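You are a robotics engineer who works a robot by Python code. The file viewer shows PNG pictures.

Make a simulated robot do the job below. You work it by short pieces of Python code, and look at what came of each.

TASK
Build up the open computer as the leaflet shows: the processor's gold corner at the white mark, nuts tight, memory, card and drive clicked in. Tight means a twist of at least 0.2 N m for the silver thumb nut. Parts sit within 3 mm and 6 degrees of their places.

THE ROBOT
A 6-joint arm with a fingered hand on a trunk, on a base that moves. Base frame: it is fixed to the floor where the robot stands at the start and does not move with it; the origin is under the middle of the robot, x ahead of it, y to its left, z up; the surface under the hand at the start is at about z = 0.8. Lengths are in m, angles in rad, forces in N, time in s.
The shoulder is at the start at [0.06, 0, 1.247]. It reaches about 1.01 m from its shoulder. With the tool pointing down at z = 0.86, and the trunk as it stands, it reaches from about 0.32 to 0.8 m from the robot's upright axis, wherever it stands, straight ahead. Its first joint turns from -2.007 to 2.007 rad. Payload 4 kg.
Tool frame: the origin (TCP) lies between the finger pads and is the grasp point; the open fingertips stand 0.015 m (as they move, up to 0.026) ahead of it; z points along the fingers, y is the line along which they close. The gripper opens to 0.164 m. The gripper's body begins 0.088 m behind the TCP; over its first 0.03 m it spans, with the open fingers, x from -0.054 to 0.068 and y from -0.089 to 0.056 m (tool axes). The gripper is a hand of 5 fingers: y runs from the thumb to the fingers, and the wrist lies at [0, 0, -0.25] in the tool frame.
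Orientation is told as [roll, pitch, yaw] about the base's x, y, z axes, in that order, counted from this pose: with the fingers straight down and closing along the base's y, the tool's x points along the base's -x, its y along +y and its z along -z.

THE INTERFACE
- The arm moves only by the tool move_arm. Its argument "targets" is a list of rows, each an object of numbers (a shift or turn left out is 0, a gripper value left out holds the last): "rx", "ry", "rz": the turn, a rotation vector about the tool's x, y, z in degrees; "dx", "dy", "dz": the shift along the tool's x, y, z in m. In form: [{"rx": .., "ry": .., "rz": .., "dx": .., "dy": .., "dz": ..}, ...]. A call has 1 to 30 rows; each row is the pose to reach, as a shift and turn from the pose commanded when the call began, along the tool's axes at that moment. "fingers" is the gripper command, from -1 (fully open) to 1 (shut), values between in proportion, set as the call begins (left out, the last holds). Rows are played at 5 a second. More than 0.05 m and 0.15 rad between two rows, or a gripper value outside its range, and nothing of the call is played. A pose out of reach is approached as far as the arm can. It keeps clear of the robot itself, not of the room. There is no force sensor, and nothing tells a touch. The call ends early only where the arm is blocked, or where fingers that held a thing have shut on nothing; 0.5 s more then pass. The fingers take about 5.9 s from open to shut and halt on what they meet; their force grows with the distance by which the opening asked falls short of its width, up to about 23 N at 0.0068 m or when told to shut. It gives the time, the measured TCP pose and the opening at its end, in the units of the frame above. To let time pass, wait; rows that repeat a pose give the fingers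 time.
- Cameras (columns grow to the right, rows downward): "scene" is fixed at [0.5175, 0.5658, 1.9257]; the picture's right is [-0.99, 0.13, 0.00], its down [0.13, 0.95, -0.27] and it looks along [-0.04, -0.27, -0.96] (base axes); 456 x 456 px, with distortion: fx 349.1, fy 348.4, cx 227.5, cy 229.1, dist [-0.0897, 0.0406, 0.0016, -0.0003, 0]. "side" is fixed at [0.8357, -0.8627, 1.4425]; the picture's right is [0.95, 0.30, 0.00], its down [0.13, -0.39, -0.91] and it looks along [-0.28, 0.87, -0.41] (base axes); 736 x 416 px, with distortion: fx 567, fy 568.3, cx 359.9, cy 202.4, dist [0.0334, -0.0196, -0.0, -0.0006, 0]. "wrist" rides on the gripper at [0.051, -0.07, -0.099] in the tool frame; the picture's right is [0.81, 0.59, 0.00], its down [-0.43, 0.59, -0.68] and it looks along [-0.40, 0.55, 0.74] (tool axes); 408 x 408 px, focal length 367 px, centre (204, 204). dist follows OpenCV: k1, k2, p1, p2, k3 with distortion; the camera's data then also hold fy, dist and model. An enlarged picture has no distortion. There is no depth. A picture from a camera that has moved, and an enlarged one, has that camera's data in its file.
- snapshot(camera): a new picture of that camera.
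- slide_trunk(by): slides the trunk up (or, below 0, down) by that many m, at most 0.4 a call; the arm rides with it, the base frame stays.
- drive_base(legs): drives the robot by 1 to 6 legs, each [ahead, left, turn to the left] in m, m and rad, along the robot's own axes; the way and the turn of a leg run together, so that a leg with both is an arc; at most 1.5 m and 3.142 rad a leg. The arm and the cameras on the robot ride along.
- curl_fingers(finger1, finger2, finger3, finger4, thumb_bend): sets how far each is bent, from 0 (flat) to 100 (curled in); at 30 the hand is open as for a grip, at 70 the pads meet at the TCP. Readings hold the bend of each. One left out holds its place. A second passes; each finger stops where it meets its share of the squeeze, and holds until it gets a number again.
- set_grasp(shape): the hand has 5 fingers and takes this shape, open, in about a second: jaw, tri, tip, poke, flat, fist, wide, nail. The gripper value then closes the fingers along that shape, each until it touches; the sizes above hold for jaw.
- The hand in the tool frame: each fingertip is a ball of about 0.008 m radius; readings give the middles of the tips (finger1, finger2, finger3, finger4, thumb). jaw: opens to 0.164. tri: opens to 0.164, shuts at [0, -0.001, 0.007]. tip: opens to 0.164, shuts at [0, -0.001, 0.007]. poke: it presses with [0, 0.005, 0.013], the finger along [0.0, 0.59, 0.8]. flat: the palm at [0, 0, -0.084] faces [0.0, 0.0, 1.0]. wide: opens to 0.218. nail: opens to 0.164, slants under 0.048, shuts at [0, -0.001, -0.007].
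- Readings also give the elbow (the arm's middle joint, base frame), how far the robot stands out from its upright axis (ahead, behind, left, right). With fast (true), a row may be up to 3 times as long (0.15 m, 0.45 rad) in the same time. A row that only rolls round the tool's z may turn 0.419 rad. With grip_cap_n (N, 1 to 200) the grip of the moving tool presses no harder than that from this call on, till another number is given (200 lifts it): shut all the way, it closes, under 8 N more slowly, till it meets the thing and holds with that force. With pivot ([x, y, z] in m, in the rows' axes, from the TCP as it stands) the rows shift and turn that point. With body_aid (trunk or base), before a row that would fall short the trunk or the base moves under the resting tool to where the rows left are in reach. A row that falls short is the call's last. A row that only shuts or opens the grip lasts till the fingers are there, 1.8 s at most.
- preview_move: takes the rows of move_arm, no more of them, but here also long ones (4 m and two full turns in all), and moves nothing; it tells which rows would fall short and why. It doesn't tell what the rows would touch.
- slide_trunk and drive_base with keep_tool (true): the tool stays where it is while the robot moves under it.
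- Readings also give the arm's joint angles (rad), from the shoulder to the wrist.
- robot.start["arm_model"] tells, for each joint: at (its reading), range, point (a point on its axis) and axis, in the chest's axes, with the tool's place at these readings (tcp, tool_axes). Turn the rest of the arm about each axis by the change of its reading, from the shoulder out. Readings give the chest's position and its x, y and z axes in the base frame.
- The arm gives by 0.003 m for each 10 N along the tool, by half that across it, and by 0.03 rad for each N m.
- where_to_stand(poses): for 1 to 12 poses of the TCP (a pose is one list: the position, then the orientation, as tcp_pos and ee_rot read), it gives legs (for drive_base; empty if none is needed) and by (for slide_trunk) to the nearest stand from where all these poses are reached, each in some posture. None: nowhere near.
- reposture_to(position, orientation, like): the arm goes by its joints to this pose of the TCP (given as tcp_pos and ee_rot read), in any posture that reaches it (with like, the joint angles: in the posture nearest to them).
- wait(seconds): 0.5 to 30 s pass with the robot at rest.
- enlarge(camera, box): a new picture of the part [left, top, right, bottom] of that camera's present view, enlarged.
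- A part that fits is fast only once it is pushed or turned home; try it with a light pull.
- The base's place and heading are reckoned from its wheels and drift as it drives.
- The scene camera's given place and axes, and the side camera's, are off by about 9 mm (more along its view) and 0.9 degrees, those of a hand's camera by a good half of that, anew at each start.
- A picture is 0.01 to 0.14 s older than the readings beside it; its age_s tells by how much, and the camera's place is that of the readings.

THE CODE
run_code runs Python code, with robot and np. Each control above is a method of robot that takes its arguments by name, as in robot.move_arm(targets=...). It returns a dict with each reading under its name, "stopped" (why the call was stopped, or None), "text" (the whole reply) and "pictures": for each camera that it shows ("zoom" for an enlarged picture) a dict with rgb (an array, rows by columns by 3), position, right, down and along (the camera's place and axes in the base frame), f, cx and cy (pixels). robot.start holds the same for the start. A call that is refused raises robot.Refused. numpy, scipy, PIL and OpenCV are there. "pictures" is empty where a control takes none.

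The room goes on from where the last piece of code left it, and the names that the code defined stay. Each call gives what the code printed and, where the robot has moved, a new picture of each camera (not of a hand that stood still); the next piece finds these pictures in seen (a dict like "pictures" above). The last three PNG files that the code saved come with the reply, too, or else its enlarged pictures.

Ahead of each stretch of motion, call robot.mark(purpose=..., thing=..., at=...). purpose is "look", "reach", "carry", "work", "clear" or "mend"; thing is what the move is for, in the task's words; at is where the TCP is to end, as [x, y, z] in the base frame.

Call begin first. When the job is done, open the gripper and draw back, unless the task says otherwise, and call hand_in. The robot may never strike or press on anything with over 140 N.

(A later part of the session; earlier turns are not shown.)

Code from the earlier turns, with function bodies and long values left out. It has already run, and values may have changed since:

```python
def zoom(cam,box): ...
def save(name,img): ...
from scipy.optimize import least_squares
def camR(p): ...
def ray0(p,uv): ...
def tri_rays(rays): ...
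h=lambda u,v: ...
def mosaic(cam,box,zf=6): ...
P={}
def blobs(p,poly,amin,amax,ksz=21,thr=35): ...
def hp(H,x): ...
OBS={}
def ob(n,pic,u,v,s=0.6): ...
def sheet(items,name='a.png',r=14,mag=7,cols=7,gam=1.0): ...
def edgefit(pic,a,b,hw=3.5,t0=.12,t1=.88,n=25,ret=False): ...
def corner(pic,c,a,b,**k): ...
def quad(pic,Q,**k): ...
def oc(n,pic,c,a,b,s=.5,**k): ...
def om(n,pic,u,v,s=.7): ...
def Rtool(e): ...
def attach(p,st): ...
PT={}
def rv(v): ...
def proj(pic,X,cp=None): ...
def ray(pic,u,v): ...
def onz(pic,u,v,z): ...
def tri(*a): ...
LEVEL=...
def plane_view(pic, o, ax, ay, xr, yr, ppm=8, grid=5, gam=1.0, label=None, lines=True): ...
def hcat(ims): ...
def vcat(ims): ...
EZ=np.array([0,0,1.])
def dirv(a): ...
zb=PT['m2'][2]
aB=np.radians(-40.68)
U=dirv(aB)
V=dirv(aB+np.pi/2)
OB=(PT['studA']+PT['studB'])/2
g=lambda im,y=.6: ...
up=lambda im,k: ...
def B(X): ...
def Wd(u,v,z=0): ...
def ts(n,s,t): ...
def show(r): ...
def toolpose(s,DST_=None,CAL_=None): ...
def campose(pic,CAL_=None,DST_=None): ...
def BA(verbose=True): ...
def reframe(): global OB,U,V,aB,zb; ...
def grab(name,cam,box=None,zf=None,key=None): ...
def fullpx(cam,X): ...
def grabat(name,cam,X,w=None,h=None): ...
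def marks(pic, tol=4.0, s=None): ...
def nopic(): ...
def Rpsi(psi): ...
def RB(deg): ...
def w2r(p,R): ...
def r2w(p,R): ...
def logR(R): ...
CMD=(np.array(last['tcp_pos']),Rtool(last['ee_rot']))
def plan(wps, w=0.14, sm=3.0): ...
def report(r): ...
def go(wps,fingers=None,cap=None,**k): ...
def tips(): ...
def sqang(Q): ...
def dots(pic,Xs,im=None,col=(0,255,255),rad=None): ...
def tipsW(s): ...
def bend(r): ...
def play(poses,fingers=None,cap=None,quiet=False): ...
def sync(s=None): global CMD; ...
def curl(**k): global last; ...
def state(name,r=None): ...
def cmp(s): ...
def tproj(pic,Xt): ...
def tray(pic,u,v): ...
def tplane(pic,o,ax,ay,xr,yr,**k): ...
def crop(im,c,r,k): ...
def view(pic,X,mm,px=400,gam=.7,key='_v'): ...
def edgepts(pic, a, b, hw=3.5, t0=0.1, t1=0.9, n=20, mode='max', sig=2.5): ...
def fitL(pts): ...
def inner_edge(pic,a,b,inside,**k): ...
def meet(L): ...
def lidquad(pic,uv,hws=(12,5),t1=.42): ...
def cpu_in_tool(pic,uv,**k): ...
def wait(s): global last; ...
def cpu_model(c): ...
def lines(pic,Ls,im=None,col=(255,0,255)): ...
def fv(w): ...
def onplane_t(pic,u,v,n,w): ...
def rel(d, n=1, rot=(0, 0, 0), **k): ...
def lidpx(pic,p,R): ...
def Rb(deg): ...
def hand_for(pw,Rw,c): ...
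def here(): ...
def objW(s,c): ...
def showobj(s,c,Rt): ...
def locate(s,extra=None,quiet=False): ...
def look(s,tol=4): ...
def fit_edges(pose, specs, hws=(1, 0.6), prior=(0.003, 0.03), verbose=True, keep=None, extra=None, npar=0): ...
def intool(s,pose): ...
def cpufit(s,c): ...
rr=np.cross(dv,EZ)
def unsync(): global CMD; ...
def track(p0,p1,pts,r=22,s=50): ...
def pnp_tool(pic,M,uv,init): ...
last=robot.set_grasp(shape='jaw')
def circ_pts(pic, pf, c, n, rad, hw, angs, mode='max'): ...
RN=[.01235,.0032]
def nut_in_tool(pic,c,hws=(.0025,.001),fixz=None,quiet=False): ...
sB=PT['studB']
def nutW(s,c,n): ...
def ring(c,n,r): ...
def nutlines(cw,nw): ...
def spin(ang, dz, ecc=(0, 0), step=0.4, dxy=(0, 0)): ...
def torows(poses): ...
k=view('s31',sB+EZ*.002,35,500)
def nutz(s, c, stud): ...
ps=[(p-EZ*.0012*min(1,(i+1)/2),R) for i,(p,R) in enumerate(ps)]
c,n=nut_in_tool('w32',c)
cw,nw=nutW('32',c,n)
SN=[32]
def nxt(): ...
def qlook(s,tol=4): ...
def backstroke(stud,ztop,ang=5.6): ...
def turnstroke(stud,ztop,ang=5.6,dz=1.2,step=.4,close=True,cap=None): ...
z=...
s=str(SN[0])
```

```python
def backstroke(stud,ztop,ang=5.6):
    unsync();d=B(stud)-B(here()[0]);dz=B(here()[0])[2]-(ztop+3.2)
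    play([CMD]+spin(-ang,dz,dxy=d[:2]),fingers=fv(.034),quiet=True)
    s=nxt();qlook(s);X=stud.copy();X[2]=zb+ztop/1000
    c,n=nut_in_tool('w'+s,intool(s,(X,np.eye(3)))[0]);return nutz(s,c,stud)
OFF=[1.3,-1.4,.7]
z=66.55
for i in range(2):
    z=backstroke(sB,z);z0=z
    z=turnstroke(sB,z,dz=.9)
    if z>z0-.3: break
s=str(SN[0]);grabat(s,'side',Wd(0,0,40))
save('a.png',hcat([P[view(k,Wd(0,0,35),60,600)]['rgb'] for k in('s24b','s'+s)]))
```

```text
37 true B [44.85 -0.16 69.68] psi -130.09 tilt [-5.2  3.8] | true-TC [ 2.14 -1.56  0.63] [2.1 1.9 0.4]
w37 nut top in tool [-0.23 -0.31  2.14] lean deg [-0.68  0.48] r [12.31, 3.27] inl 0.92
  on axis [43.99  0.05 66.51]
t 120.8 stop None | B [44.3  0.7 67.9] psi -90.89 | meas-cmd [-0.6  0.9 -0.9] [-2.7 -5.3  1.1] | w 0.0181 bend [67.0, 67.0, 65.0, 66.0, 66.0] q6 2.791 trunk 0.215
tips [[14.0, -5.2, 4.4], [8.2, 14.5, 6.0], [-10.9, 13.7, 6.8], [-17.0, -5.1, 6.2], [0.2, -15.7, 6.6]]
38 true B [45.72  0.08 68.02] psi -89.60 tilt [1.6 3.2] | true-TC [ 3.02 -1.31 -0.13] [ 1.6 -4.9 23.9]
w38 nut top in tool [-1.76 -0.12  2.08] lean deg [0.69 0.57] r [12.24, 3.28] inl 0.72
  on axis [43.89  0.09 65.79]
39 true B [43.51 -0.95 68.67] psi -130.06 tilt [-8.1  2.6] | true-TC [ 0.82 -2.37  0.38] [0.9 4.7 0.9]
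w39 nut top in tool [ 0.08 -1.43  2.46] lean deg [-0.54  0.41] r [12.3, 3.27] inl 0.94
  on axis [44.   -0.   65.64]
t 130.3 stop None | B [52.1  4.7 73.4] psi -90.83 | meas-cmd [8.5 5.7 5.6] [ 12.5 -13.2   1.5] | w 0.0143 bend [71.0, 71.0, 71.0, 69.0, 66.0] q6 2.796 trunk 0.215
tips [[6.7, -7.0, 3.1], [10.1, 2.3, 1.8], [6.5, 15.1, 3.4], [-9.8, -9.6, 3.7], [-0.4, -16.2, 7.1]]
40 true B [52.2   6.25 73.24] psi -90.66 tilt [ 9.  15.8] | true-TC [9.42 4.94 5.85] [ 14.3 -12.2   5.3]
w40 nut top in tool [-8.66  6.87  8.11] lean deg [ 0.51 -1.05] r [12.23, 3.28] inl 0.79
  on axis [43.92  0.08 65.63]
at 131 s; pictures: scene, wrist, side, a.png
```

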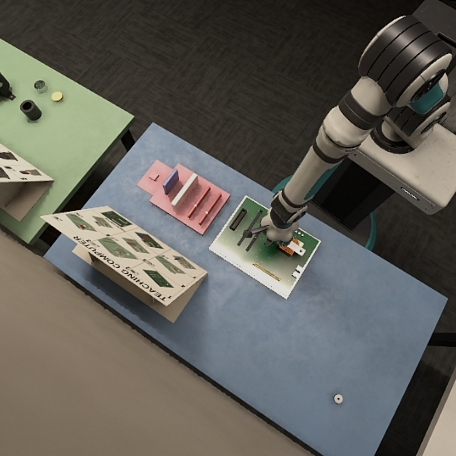

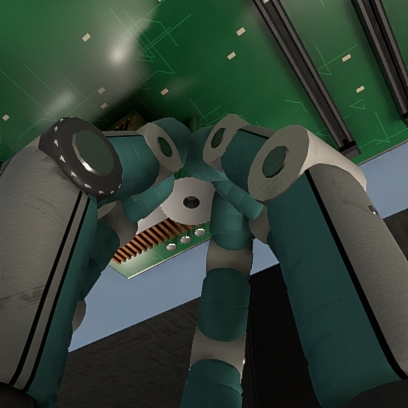

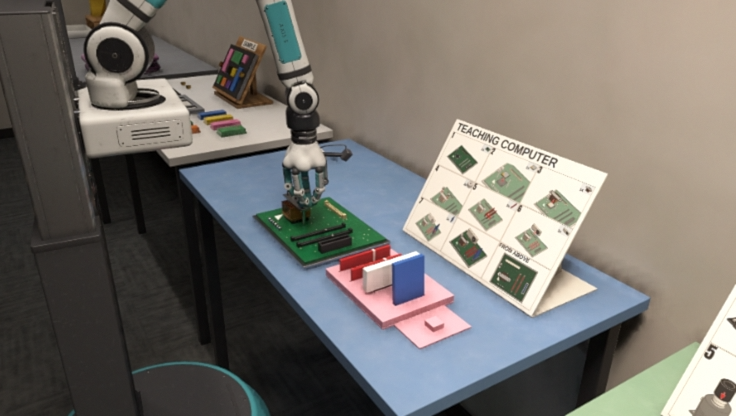

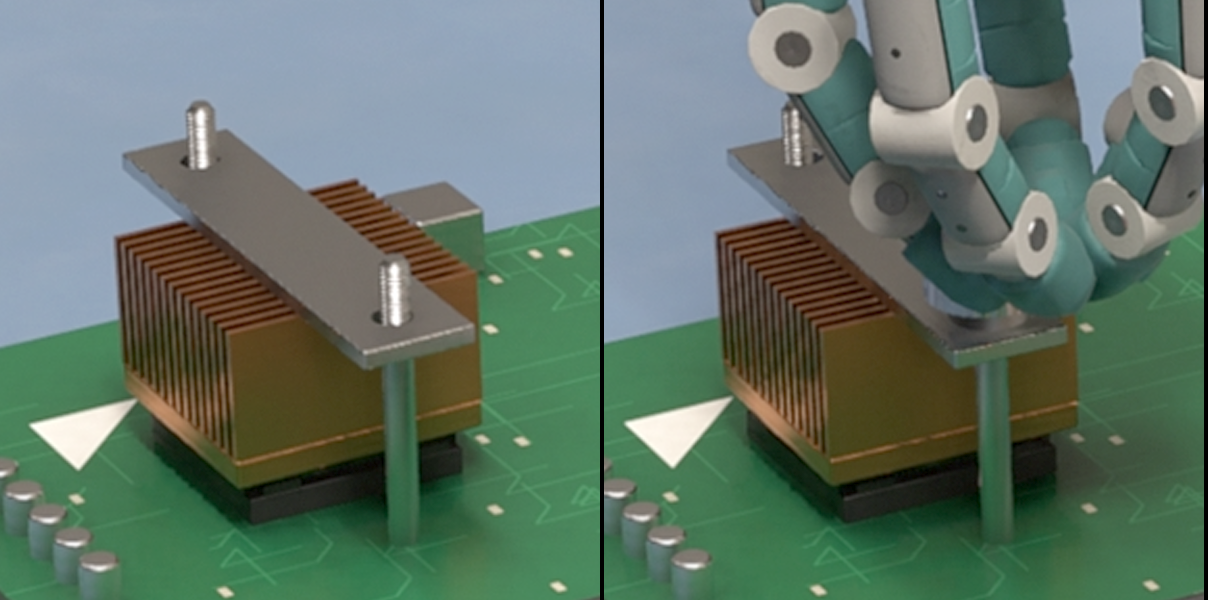

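```python
pa,Ra=toolpose('40');unsync();p0,R0_=here()
robot.mark(purpose='mend',thing='silver thumb nut',at=Wd(46,2,100).tolist())
ps=[w2r(p0+(pa-p0)*.6,R0_),w2r(pa+EZ*.001,R0_),w2r(pa+EZ*.002,R0_),w2r(pa+EZ*.003,R0_),w2r(pa+EZ*.005,R0_),w2r(Wd(50,5,83),R0_),w2r(Wd(46,5,93),R0_),w2r(Wd(40,6,104),R0_),w2r(Wd(35,8,112),R0_)]
play(ps,fingers=fv(.042));tips()
s=nxt();qlook(s);grabat(s,'side',Wd(0,0,40))
c,n=nut_in_tool('w'+s,intool(s,(Wd(44,0,65.4),np.eye(3)))[0]);nutz(s,c,sB);cw,nw=nutW(s,c,n)
save('a.png',hcat([P[view(k,Wd(0,0,35),60,700)]['rgb'] for k in('s24b','s'+s)]))
save('b.png',hcat([plane_view(k,Wd(56,0,0),V,EZ,(-20,20),(38,74),ppm=12,grid=2) for k in('s24b','s'+s)]+[plane_view('s'+s,Wd(44,0,0),rr,EZ,(-20,20),(38,74),ppm=12,grid=2)]))
```

```text
t 132.9 stop None | B [ 35.5   7.8 112. ] psi -90.95 | meas-cmd [ 0.5 -0.2  0. ] [ 0.4 -2.4  0.5] | w 0.0415 bend [60.0, 60.0, 60.0, 60.0, 60.0] q6 2.827 trunk 0.215
tips [[26.5, -9.1, 6.4], [16.4, 23.7, 6.5], [-18.3, 22.7, 7.2], [-28.5, -8.8, 5.5], [-0.3, -28.8, 6.8]]
41 true B [ 37.53   8.83 111.98] psi -90.63 tilt [3.4 2.5] | true-TC [ 3.82 -0.54  0.68] [ 0.9 -6.7  5.9]
w41 nut top in tool [ 6.46  8.51 45.73] lean deg [0.12 0.16] r [12.31, 3.3] inl 0.93
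  on axis [43.88  0.08 65.71]
nut top B [44.05  0.36 66.25] bottom B [44.07  0.45 50.25] lean U,V deg [-0.08 -0.3 ]
at 133 s; pictures: scene, wrist, side, a.png, b.png
```

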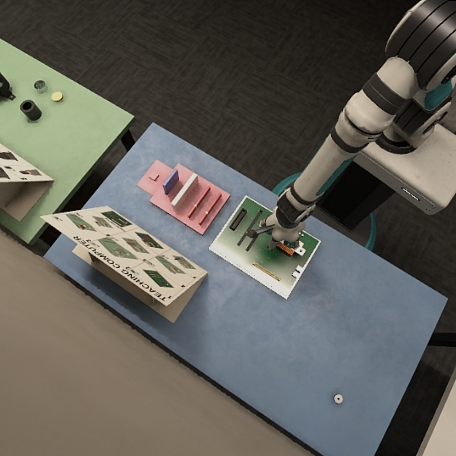

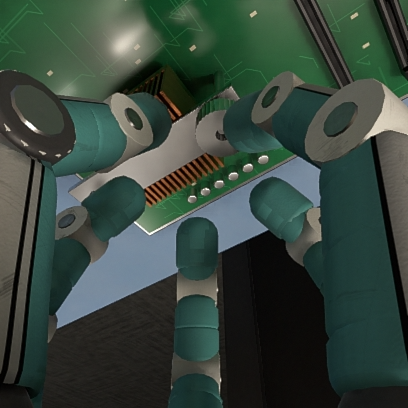

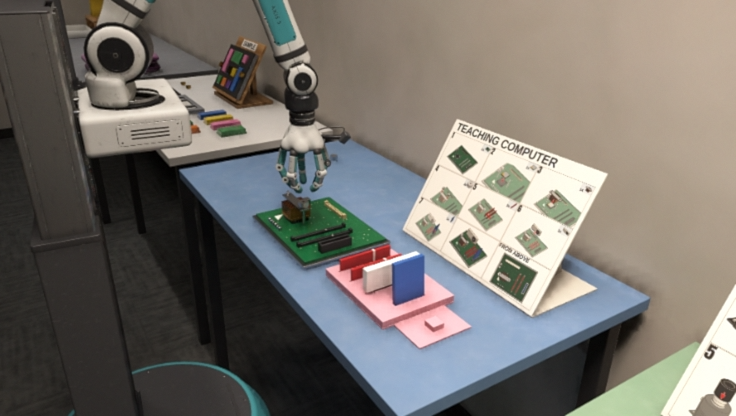

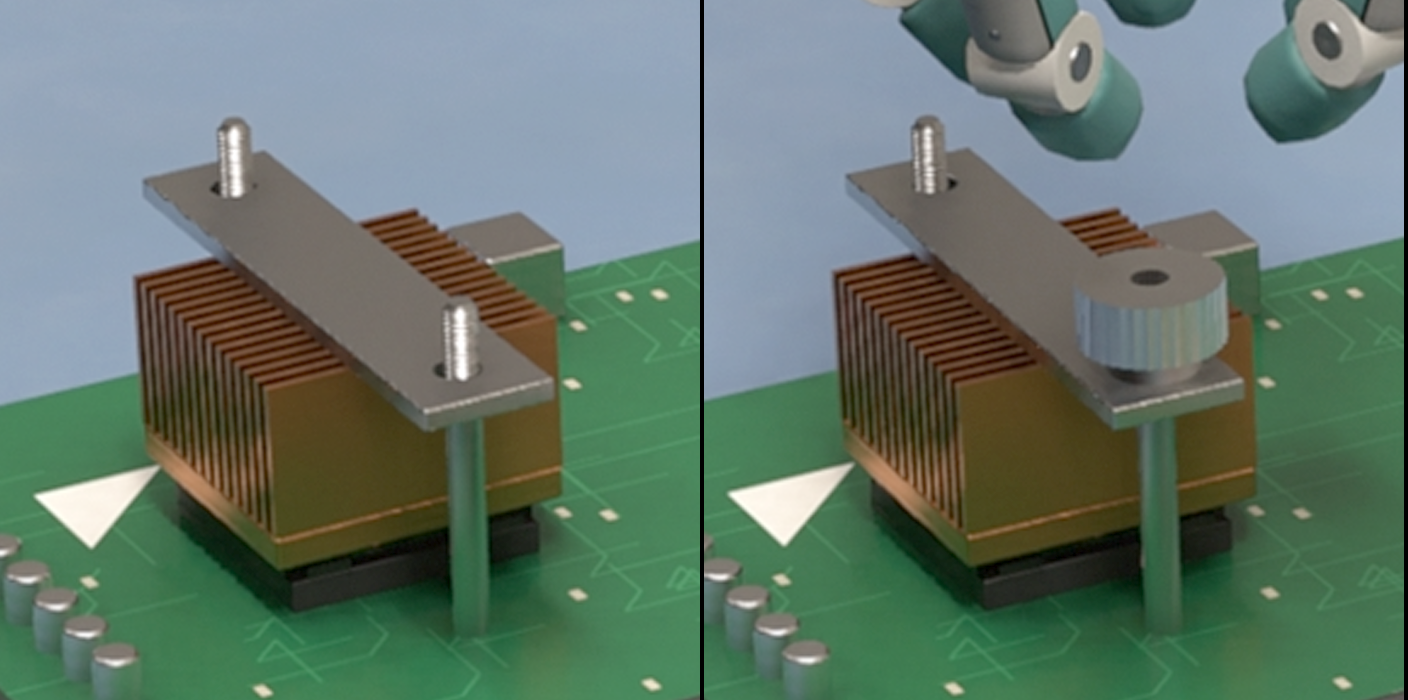

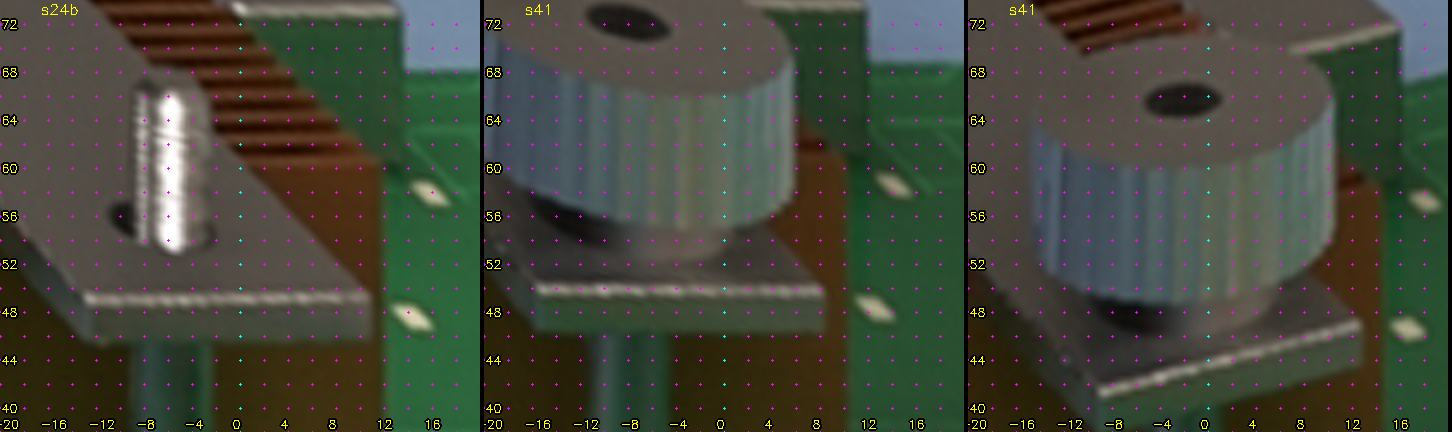

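```python
UF,VF,OF,aF=U.copy(),V.copy(),OB.copy(),aB;PT0={k:v.copy() for k,v in PT.items()}
def BF(X): X=np.asarray(X)-OF; return np.stack([X@UF,X@VF,X[...,2]],-1)*1000
def WF(u,v,z=0): return OF+(u*UF+v*VF+z*EZ)/1000
onboard=lambda n:LEVEL[0](n) or n[:2]=='tr' or n[:4]=='stud'
def boardshift(pics,tol=5):
    A=[]
    for pic in pics:
        H,W=P[pic]['rgb'].shape[:2];b=blobs(P[pic],[(8,8),(W-8,8),(W-8,H-8),(8,H-8)],10,70,thr=35 if P[pic]['cam']=='side' else 22)
        if not len(b): continue
        X=np.array([onz(pic,u,v,PT['m2'][2]) for u,v,_ in b]);ref='s0' if P[pic]['cam']=='side' else 't0'
        for n in PT:
            if LEVEL[0](n) and ref in OBS[n]:
                d=np.linalg.norm(X-PT[n],axis=1)
                if d.min()<tol/1000: A.append((pic,PT[n],b[d.argmin(),:2]))
    f=lambda x,X:OB+rv([0,0,x[2]])@(X-OB)+x[0]*U+x[1]*V
    s=least_squares(lambda x:np.concatenate([(proj(pic,f(x,X))-uv)/.3 for pic,X,uv in A]),np.zeros(3),x_scale=.001,loss='soft_l1')
    s=least_squares(lambda x:np.concatenate([(proj(pic,f(x,X))-uv)/.3 for pic,X,uv in A]),s.x,x_scale=.001,loss='cauchy')
    print(pics,len(A),'shift U,V mm, turn mrad',np.round(s.x*1000,2),'inl',(np.abs(s.fun)<2).mean().round(2));return s.x
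def moveboard(x):
    global U,V,OB,aB
    for n in PT:
        if onboard(n): PT[n]=OB+rv([0,0,x[2]])@(PT[n]-OB)+x[0]*U+x[1]*V
    OB=OB+x[0]*U+x[1]*V;aB=aB+x[2];U=dirv(aB);V=dirv(aB+np.pi/2)
for k in ['s24b','s30','s31','s32','s36','s40']: boardshift([k])
def checkboard(s=None,apply=True):
    s=s or str(SN[0]);grab(s,'scene',[225,205,320,290],key='tb');grab(s,'side',[262,190,384,259],key='sb');x=boardshift(['tb','sb'])
    if apply: moveboard(x)
    print('board since start',np.round(BF(OB)[:2],2),round(np.degrees(aB-aF),2))
checkboard();locate('41');nopic()
```

```text
['s24b'] 24 shift U,V mm, turn mrad [-0.02  0.04  0.12] inl 1.0
['s30'] 15 shift U,V mm, turn mrad [ 0.02 -0.11  0.19] inl 1.0
['s31'] 14 shift U,V mm, turn mrad [ 0.02 -0.11  0.3 ] inl 1.0
['s32'] 14 shift U,V mm, turn mrad [ 0.02 -0.11  0.36] inl 1.0
['s36'] 14 shift U,V mm, turn mrad [ 0.03 -0.12  0.45] inl 1.0
['s40'] 16 shift U,V mm, turn mrad [-1.7  -1.26 -3.6 ] inl 1.0
['tb', 'sb'] 52 shift U,V mm, turn mrad [-1.63 -1.32 -3.48] inl 0.98
board since start [-1.63 -1.32] -0.2
n 5 rms 0.41 sd [0.42 0.2  0.08 1.66 3.76 0.46]
41 true B [ 37.58   8.92 111.99] psi -90.63 tilt [2.9 1.7] | true-TC [ 2.3  -1.91  0.69] [ 0.1 -6.2  2.5]
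at 133 s; pictures: n.png
```

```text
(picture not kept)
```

```python
OFF=[1.3,-1.6,.5];unsync();p0,R0_=here()
def psi_of(R): return np.degrees(np.arctan2(R[:,1]@V,R[:,1]@U))
def roll(R,deg): return R@rv([0,0,-np.radians(deg)])   # + = anticlockwise from above
n2w=PT['nut2'];pg=n2w+EZ*.0024
robot.mark(purpose='reach',thing='silver thumb nut',at=pg.tolist())
mid=(p0+n2w+EZ*.06)/2+EZ*.012
ps=plan([(mid,roll(R0_,85),.042),(n2w+EZ*.06,roll(R0_,170),.042),(pg+EZ*.015,roll(R0_,170),.02),(pg,roll(R0_,170),.008)],w=.3)
print(len(ps),robot.preview_move(targets=torows(ps))['text'][:40])
try: play(ps)
except robot.Refused as e: print('refused',e)
else:
    s=nxt();state(s);grab(s,'wrist',[132,100,268,236]);c,n=nut_in_tool('w'+s,[0,0,.0024],hws=(.003,.002,.001));save('a.png',P['w'+s]['rgb'])
```

```text
19 every row is in reach
fingertips at the 
refused row 2 steps farther than a row can; nothing moved
at 133 s; pictures: scene, wrist, side
```

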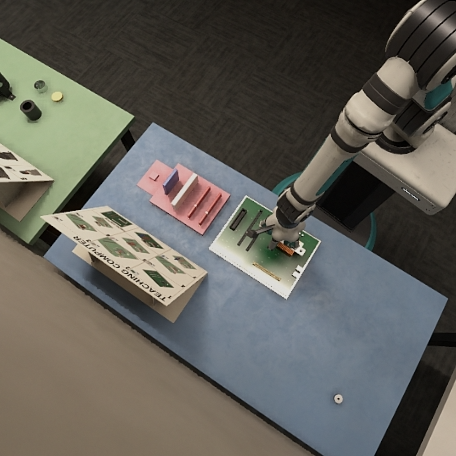

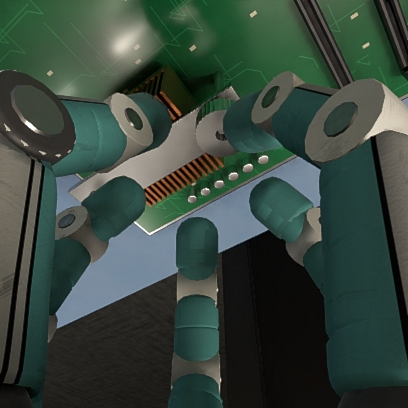

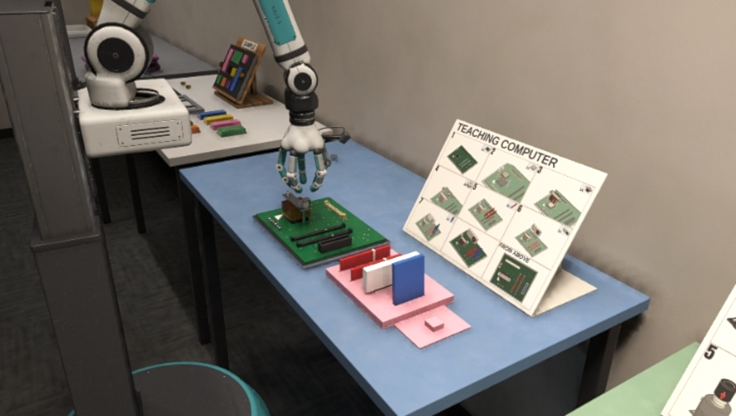

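```python
go([(mid,roll(R0_,70),.042),(n2w+EZ*.06,roll(R0_,142),.042),(pg+EZ*.015,roll(R0_,166),.02),(pg,roll(R0_,168),.008)],w=.145)
s=nxt();state(s);grab(s,'wrist',[132,100,268,236]);c,n=nut_in_tool('w'+s,[0,0,.0024],hws=(.003,.002,.001));save('a.png',P['w'+s]['rgb'])
```

```text
t 138.9 stop None | B [-368.3  311.2    4. ] psi 77.03 | meas-cmd [-0.9  0.5  1.3] [ 3.9 -1.5 -3.5] | w 0.0415 bend [60.0, 60.0, 60.0, 60.0, 60.0] q6 0.644 trunk 0.215
w42 nut top in tool [-0.98  0.05  3.43] lean deg [0.26 0.2 ] r [12.3, 3.27] inl 1.0
at 139 s; pictures: scene, wrist, side, a.png
```

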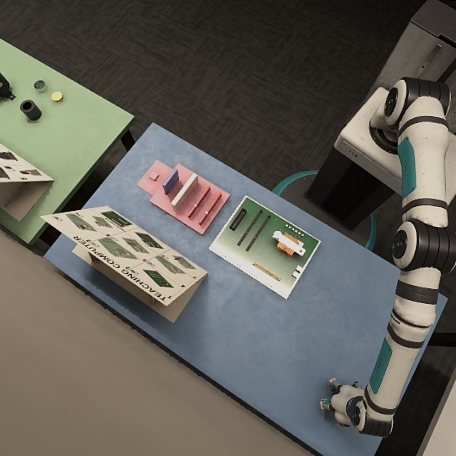

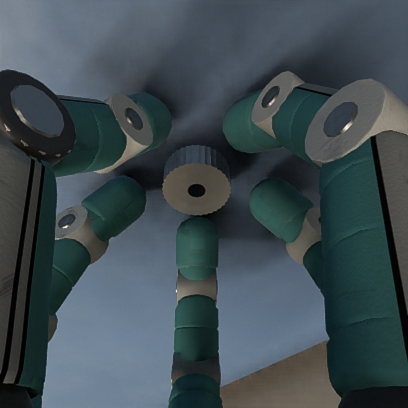

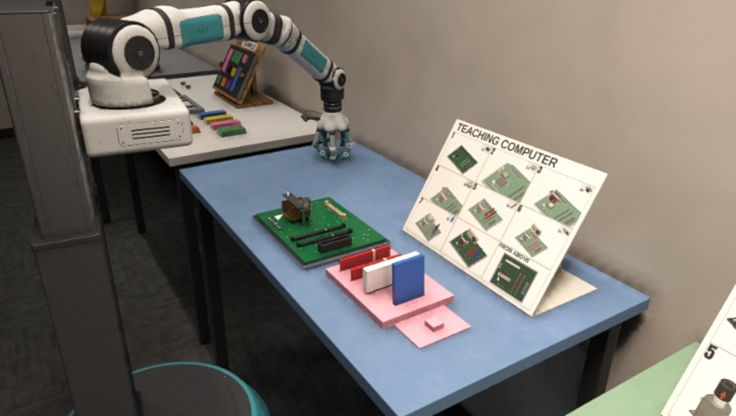

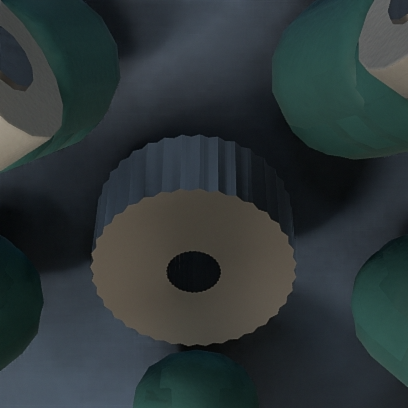

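```python
play([CMD],fingers=1);tips()
s=nxt();state(s);grab(s,'wrist',[132,100,268,236]);c,n=nut_in_tool('w'+s,c)
assert .016<last['grip_width']<.028 and np.abs(n[:2]).max()<.1
sA=PT['studA'];sB=PT['studB'];p0,R0_=here();R1=RB(244);p1=sA+EZ*.0205-R1@(c-n*.016)
robot.mark(purpose='carry',thing='silver thumb nut',at=(p1-EZ*.013).tolist())
go([(p0+EZ*.03,roll(R0_,12),.02),((p0+p1)/2+EZ*.05,RB(160),.035),(p1+EZ*.022,RB(236),.035),(p1,R1,.010)],w=.145);tips()
s=nxt();look(s);c,n=nut_in_tool('w'+s,c);grabat(s,'side',sA);cw,nw=nutW(s,c,n)
save('a.png',hcat([lines(view('s'+s,sA+EZ*.012,35,450),nutlines(cw,nw)),lines(view('w'+s,sA+EZ*.012,25,450,key='_w'),nutlines(cw,nw),dots('_w',[sA]))]))
```

```text
t 140.7 stop None | B [-368.3  311.1    3.7] psi 77.03 | meas-cmd [-0.8  0.4  1. ] [ 3.9 -1.5 -3.5] | w 0.0164 bend [67.0, 65.0, 65.0, 66.0, 66.0] q6 0.644 trunk 0.215
tips [[16.0, -4.2, 6.8], [10.8, 14.0, 6.3], [-11.2, 14.9, 6.8], [-15.8, -6.4, 5.9], [-0.1, -15.4, 6.8]]
w43 nut top in tool [-1.13  1.98  3.55] lean deg [-0.4   1.09] r [12.26, 3.29] inl 0.72
t 146.5 stop None | B [-43.9   0.6 101.7] psi -116.30 | meas-cmd [-1.5 -0.5  0.2] [ 1.1 -7.2 -5.2] | w 0.0156 bend [67.0, 65.0, 65.0, 66.0, 67.0] q6 -2.763 trunk 0.215
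tips [[14.8, -4.8, 6.0], [11.4, 14.4, 7.5], [-11.2, 14.9, 6.8], [-16.2, -4.9, 6.7], [-0.1, -15.4, 6.8]]
w44 6 marks; offset [-0.96  0.42  6.92]
w44 6 marks; offset [-0.01  0.    6.92]
n 6 rms 0.34 sd [0.3  0.19 0.08 1.66 2.85 0.61]
44 true B [-42.73   0.19 102.09] psi -116.13 tilt [8.4 0.6] | true-TC [ 0.93 -2.46  1.07] [ 0.7 -8.4 -2.3]
w44 nut top in tool [-1.43  2.32  3.83] lean deg [-0.68  0.82] r [12.26, 3.3] inl 0.69
nut top B [-45.    -1.26  98.24] bottom B [-44.6   -1.13  82.24] lean U,V deg [-1.45 -0.47]
at 147 s; pictures: scene, wrist, side, a.png
```

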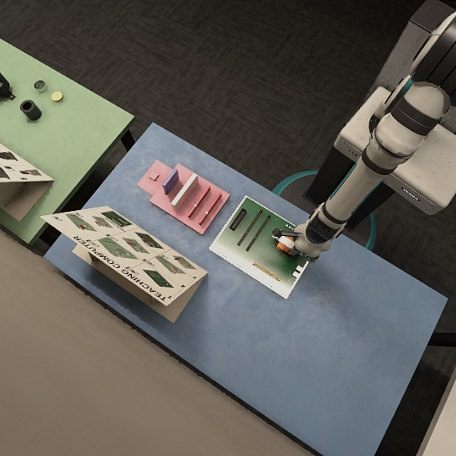

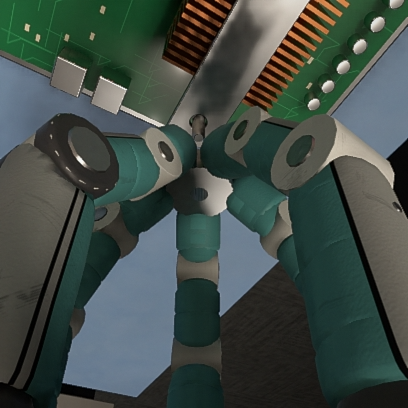

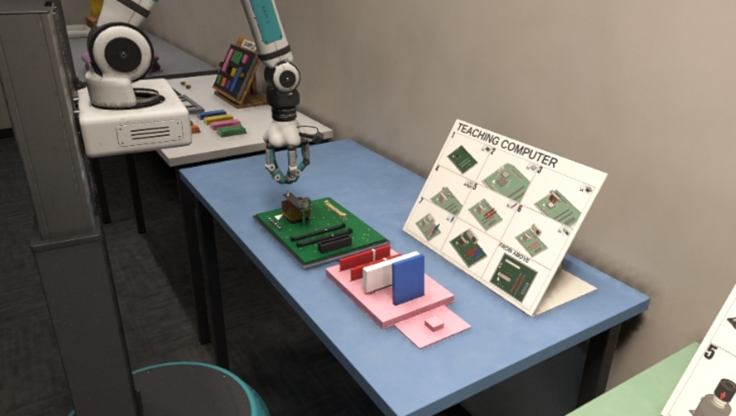

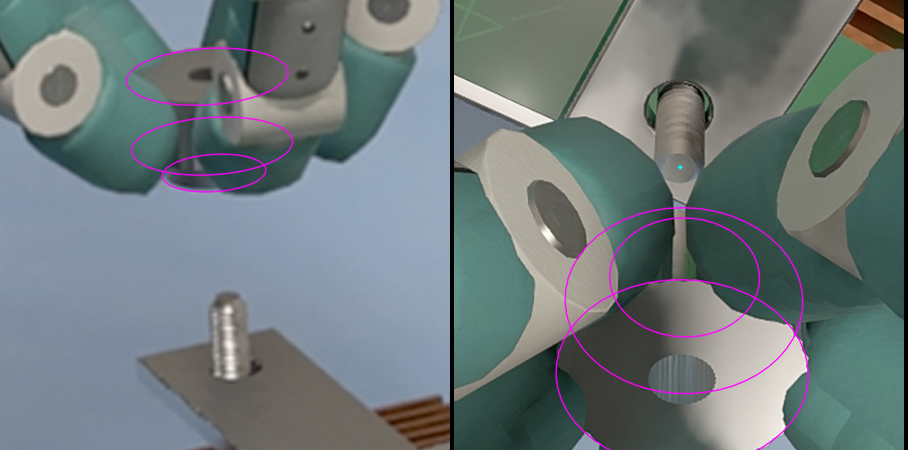

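```python
p0,R0_=here();bt_=c-n*.016
p1=Wd(-44,-.2,59.6)-R0_@bt_
go([(p1+EZ*.004,R0_,.008),(p1,R0_,.002)],sm=2)
s=nxt();qlook(s);c,n=nut_in_tool('w'+s,c);cw,nw=nutW(s,c,n)
e=B(cw-nw*.016)-B(sA)
if np.hypot(e[0],e[1])<1.1 and e[2]<-.7:
    rel([0,0,B(cw)[2]-69.2+1.0],4)
    s=nxt();qlook(s);c,n=nut_in_tool('w'+s,c);cw,nw=nutW(s,c,n);nutz(s,c,sA)
nopic()
```

```text
t 148.2 stop None | B [-43.3   1.5  78.4] psi -116.30 | meas-cmd [-1.1  0.4 -1. ] [ 0.4  1.2 -2.9] | w 0.0156 bend [67.0, 65.0, 65.0, 66.0, 67.0] q6 -2.758 trunk 0.215
45 true B [-42.63   1.94  78.56] psi -116.14 tilt [8.4 0.4] | true-TC [ 0.61 -1.64  0.19] [ 0.5 -8.4 -2.4]
w45 nut top in tool [-1.28  2.22  3.64] lean deg [-0.79  0.68] r [12.26, 3.28] inl 0.71
nut top B [-44.73   0.52  74.9 ] bottom B [-44.32   0.59  58.91] lean U,V deg [-1.49 -0.28]
t 149.5 stop None | B [-43.1   1.7  71.4] psi -116.30 | meas-cmd [-0.5 -0.3 -0.5] [-1.2  2.1 -2.8] | w 0.0154 bend [67.0, 65.0, 65.0, 66.0, 67.0] q6 -2.761 trunk 0.215
46 true B [-42.75   1.32  72.12] psi -116.20 tilt [5.7 0.6] | true-TC [ 0.5  -2.26  0.46] [ 0.7 -5.7 -3.5]
w46 nut top in tool [-0.84  1.92  3.38] lean deg [ 0.88 -0.1 ] r [12.25, 3.27] inl 0.7
nut top B [-44.33  -0.03  68.74] bottom B [-44.47   0.06  52.74] lean U,V deg [ 0.51 -0.33]
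  on axis [-44.06   0.11  69.09]
at 149 s; pictures: scene, wrist, side, n.png
```

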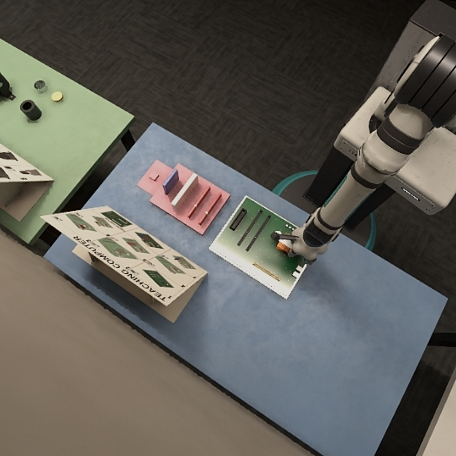

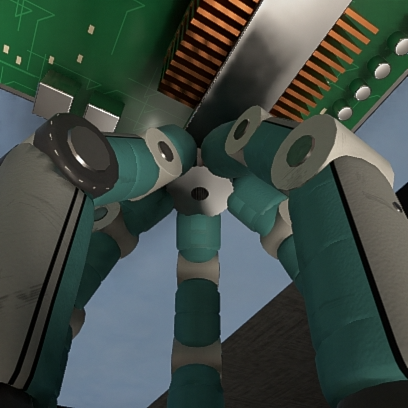

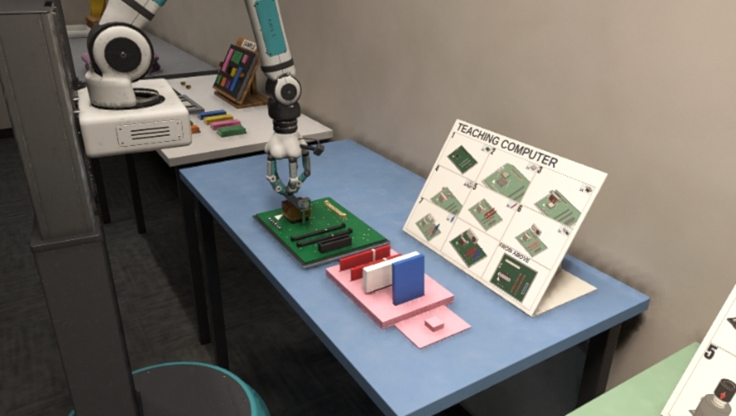

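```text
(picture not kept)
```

```python
robot.mark(purpose='work',thing='silver thumb nut',at=Wd(-44,0,68).tolist())
OFF=[.7,-1.9,.5]
ps=spin(5.55,1.0,ecc=(-.8,1.7));ps=[(p-EZ*.0006*min(1,(i+1)/3),R) for i,(p,R) in enumerate(ps)]
play(ps);tips()
z=68.3;ZS=[]
for i in range(2):
    z=backstroke(sA,z,5.55);z0=z;ZS.append(z)
    if i==0 and z>68.8: break
    z=turnstroke(sA,z,5.55,dz=.9)
    if z>z0-.3: break
else: z=backstroke(sA,z,5.55);ZS.append(z)
print(ZS);nopic()
```

```text
t 153.1 stop None | B [-44.6   2.6  71.1] psi -74.30 | meas-cmd [-0.7  0.6  0.6] [ 2.9  7.8 -2. ] | w 0.0158 bend [67.0, 65.0, 65.0, 66.0, 67.0] q6 2.742 trunk 0.215
tips [[14.9, -3.5, 5.6], [10.3, 14.2, 5.8], [-12.0, 15.3, 6.8], [-16.0, -4.7, 6.3], [-0.1, -15.4, 6.8]]
47 true B [-43.76  -0.02  70.6 ] psi -115.61 tilt [-1.9 -3.4] | true-TC [ 0.97 -1.92 -0.4 ] [-3.5  1.8  6.8]
w47 nut top in tool [-0.4   0.06  2.49] lean deg [-0.04  0.05] r [12.3, 3.27] inl 0.99
  on axis [-44.07   0.13  68.22]
t 162.0 stop None | B [-44.4   1.   69.6] psi -74.02 | meas-cmd [-0.6  1.  -0.1] [ 3.2 -0.9 -7.2] | w 0.0204 bend [66.0, 66.0, 66.0, 66.0, 65.0] q6 2.752 trunk 0.215
tips [[15.1, -5.1, 6.0], [10.3, 12.9, 5.7], [-9.8, 13.9, 5.9], [-16.2, -5.7, 6.6], [0.2, -16.8, 4.7]]
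48 true B [-43.63   0.58  69.59] psi -74.01 tilt [-0.8 -0.3] | true-TC [ 1.09 -1.31 -0.51] [-0.3  0.8 -0.4]
w48 nut top in tool [-0.59  0.47  2.13] lean deg [0.33 0.21] r [12.26, 3.3] inl 0.73
  on axis [-44.05   0.01  67.53]
49 true B [-43.05   0.95  70.87] psi -115.80 tilt [ 0.5 -1.5] | true-TC [ 1.64 -0.93  0.64] [-1.5 -0.5  3.4]
w49 nut top in tool [-0.72  1.23  3.45] lean deg [ 0.  -0.2] r [12.31, 3.26] inl 0.97
  on axis [-44.11   0.21  67.57]
t 171.1 stop None | B [-44.1   1.3  68.8] psi -74.36 | meas-cmd [-1.1  0.4 -1.2] [ 8.9  3.7 -9.9] | w 0.0192 bend [66.0, 66.0, 66.0, 66.0, 65.0] q6 2.747 trunk 0.215
tips [[15.1, -5.1, 6.4], [10.9, 13.4, 6.6], [-9.7, 14.4, 5.8], [-15.0, -6.3, 7.4], [0.4, -14.5, 4.6]]
50 true B [-43.89   0.8   68.99] psi -74.36 tilt [-3.1  7.3] | true-TC [ 0.79 -1.09 -0.34] [ 7.3  3.2 -6.4]
w50 nut top in tool [-0.52  1.15  2.96] lean deg [ 0.66 -0.13] r [12.27, 3.28] inl 0.67
  on axis [-43.94  -0.03  66.51]
51 true B [-42.93   0.47  68.93] psi -115.92 tilt [2.8 1.2] | true-TC [ 1.76 -1.41 -0.28] [ 1.2 -2.8  1.5]
w51 nut top in tool [-0.89  0.87  2.65] lean deg [ 0.13 -0.34] r [12.31, 3.3] inl 0.99
  on axis [-44.06   0.1   66.34]
[np.float64(68.21938333566146), np.float64(67.57137285388382), np.float64(66.34461071757536)]
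at 176 s; pictures: scene, wrist, side, n.png
```

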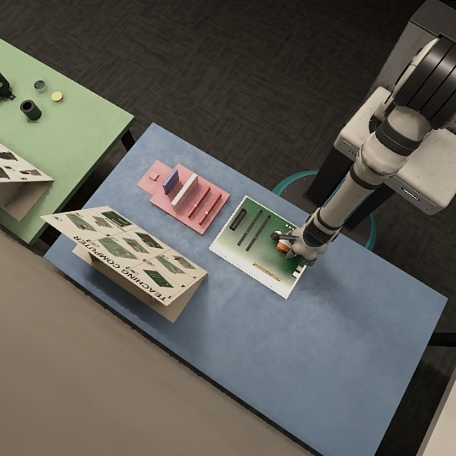

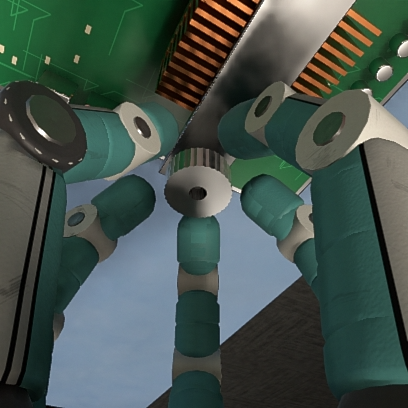

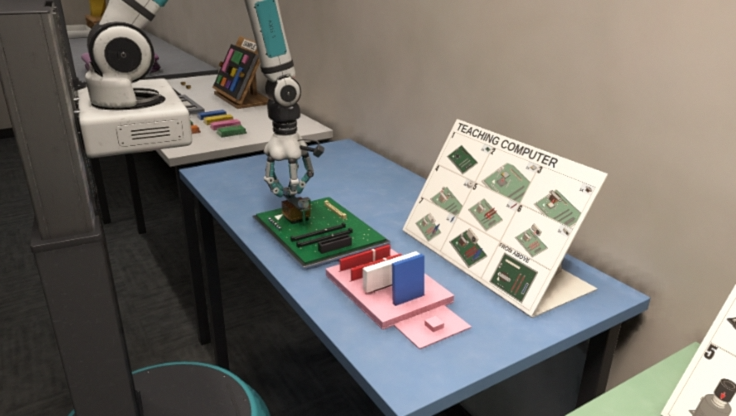

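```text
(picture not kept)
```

```python
def phase(pic,c,n,N=None):
    an=np.linspace(0,2*np.pi,720,endpoint=False);e=circ_pts(pic,lambda X:tproj(pic,X),c,n,RN[0],.0006,an,'max')
    o=tray(pic,0,0)[0];D=np.array([tray(pic,*x)[1] for x in e]);X=o+D*(((c-o)@n)/(D@n))[:,None]-c
    r=np.linalg.norm(X,axis=1)-RN[0];t=np.arctan2(X[:,1],X[:,0]);m=np.abs(r)<.0004;r=r[m]-r[m].mean();t=t[m]
    if N is None: return sorted([(round(abs((r*np.exp(1j*k*t)).mean())*1e3,3),k) for k in range(20,60)])[-3:]
    a=(r*np.exp(1j*N*t)).mean();return round(float(np.degrees(np.angle(a))/N),2),round(float(abs(a))*1e3,3)
print(phase('w51',*nut_in_tool('w51',[-.0009,.0009,.0026])))
NT=phase('w42',*nut_in_tool('w42',[-.001,0,.0034]))[-1][1];print(NT)
def nutcheck(stud,z):
    s=nxt();qlook(s);X=stud.copy();X[2]=zb+z/1000
    c,n=nut_in_tool('w'+s,intool(s,(X,np.eye(3)))[0]);nutz(s,c,stud);print('  knurl phase',phase('w'+s,c,n,NT))
    t=np.array(last['fingertips']);print('  tip twist deg',np.round(np.degrees(np.angle(np.exp(1j*(np.arctan2(t[:,1],t[:,0])-np.radians([-18,54,126,198,270]))))),1));return s
play([CMD]+spin(.6,.1),fingers=1);s1=nutcheck(sA,66.3)
play(spin(4.3,.7));s2=nutcheck(sA,65.7)
save('a.png',hcat([P['w'+s]['rgb'][330:900,330:860] for s in(s1,s2)]))
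```

```text
w51 nut top in tool [-0.87  0.85  2.62] lean deg [ 0.13 -0.32] r [12.31, 3.3] inl 0.99
[(np.float64(0.003), 58), (np.float64(0.005), 46), (np.float64(0.074), 36)]
w42 nut top in tool [-0.96  0.02  3.39] lean deg [0.25 0.19] r [12.3, 3.27] inl 1.0
36
t 177.7 stop None | B [-43.5  -1.1  67.3] psi -150.11 | meas-cmd [-0.5 -1.6 -1.5] [-5.1  1.6  3.3] | w 0.0168 bend [66.0, 66.0, 65.0, 65.0, 66.0] q6 -2.189 trunk 0.215
52 true B [-43.22  -0.46  67.47] psi -150.11 tilt [ 1.2 -3.7] | true-TC [ 1.48 -2.35 -1.64] [-3.7 -1.2  4.7]
w52 nut top in tool [-1.36  0.68  2.08] lean deg [0.45 0.33] r [12.23, 3.3] inl 0.69
  on axis [-43.96   0.3   66.  ]
  knurl phase (0.16, 0.052)
  tip twist deg [ 2.7 -3.8 -5.5  3.2  0.7]
t 180.6 stop None | B [-42.9   1.9  67.3] psi -36.94 | meas-cmd [0.3 2.3 0.5] [ 4.8 -0.8 -8. ] | w 0.0171 bend [67.0, 66.0, 65.0, 65.0, 66.0] q6 2.119 trunk 0.215
53 true B [-43.49   1.28  67.54] psi -36.93 tilt [1.9 0.9] | true-TC [ 1.19 -0.61 -0.88] [ 0.9 -1.8 -3.2]
w53 nut top in tool [-1.57  0.5   2.2 ] lean deg [0.14 0.11] r [12.21, 3.28] inl 0.72
  on axis [-44.1   -0.03  65.62]
  knurl phase (0.96, 0.058)
  tip twist deg [ 2.5 -5.2  2.2  3.2  0.7]
at 181 s; pictures: scene, wrist, side, a.png
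```

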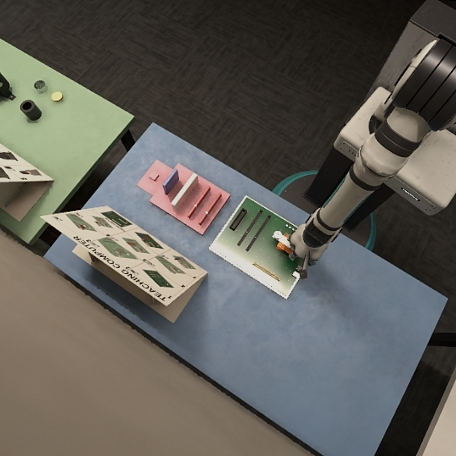

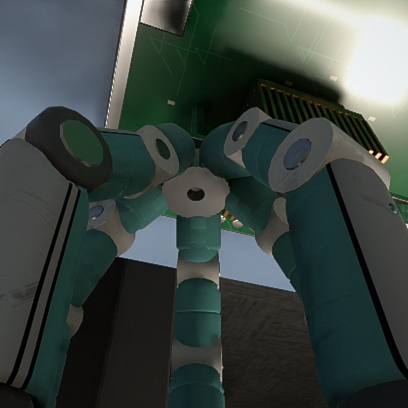

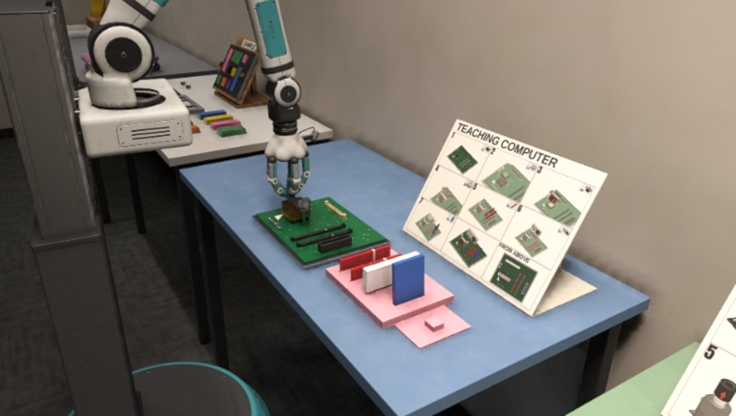

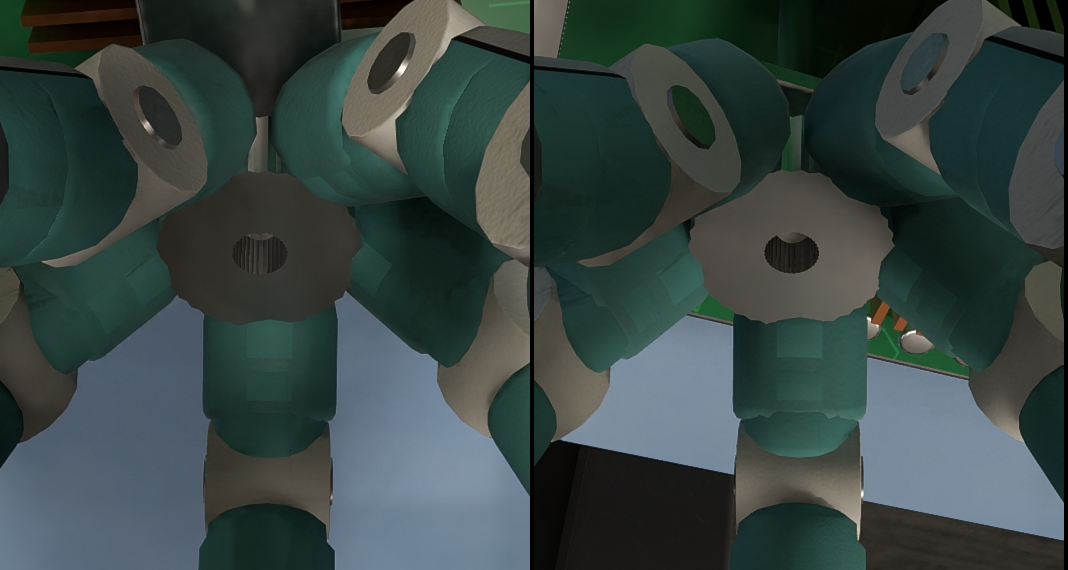

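```python
play(spin(.39,0,step=.2));s3=nutcheck(sA,65.6)
play(spin(.39,0,step=.2));s4=nutcheck(sA,65.6)
save('a.png',hcat([P['w'+s]['rgb'][330:900,330:860] for s in(s2,s3,s4)]))
```

```text
t 181.5 stop None | B [-42.3   1.7  67.1] psi -59.12 | meas-cmd [ 1.2  0.4 -0.4] [-1.9 -2.3  2.8] | w 0.0171 bend [67.0, 66.0, 65.0, 65.0, 66.0] q6 2.512 trunk 0.215
54 true B [-43.11   0.97  67.51] psi -59.12 tilt [ 3.9 -1.1] | true-TC [ 1.58 -0.91 -0.9 ] [-1.1 -3.9 -0.4]
w54 nut top in tool [-1.62  0.56  2.23] lean deg [0.12 0.35] r [12.24, 3.31] inl 0.72
  on axis [-44.16   0.01  65.69]
  knurl phase (1.08, 0.051)
  tip twist deg [ 5.6 -2.9  2.2  3.2  0.7]
t 182.5 stop None | B [-44.3   1.1  67.6] psi -81.87 | meas-cmd [-1.2  0.1  0.1] [ 4.   5.4 -7. ] | w 0.0171 bend [67.0, 66.0, 65.0, 65.0, 66.0] q6 2.889 trunk 0.215
code40:10: RuntimeWarning: Mean of empty slice.
  if not quiet: print('n',len(N),'rms',round(float(np.sqrt((sol.fun[:-6]**2).mean())),2),'sd',np.round(np.sqrt(np.diag(np.linalg.inv(sol.jac.T@sol.jac)))*1000,2));cmp(s)
numpy/_core/_methods.py:144: RuntimeWarning: invalid value encountered in scalar divide
  ret = ret.dtype.type(ret / rcount)
55 true B [-44.29   1.05  67.6 ] psi -81.87 tilt [-1.4  2.9] | true-TC [ 0.4  -0.84 -0.81] [ 2.9  1.4 -7.4]
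w55 nut top in tool [-1.78  0.53  2.15] lean deg [ 0.23 -0.01] r [12.23, 3.3] inl 0.7
  on axis [-45.61   0.93  66.32]
  knurl phase (1.07, 0.054)
  tip twist deg [-4.3 -2.9  2.2  3.2  0.7]
at 182 s; pictures: scene, wrist, side, a.png
```

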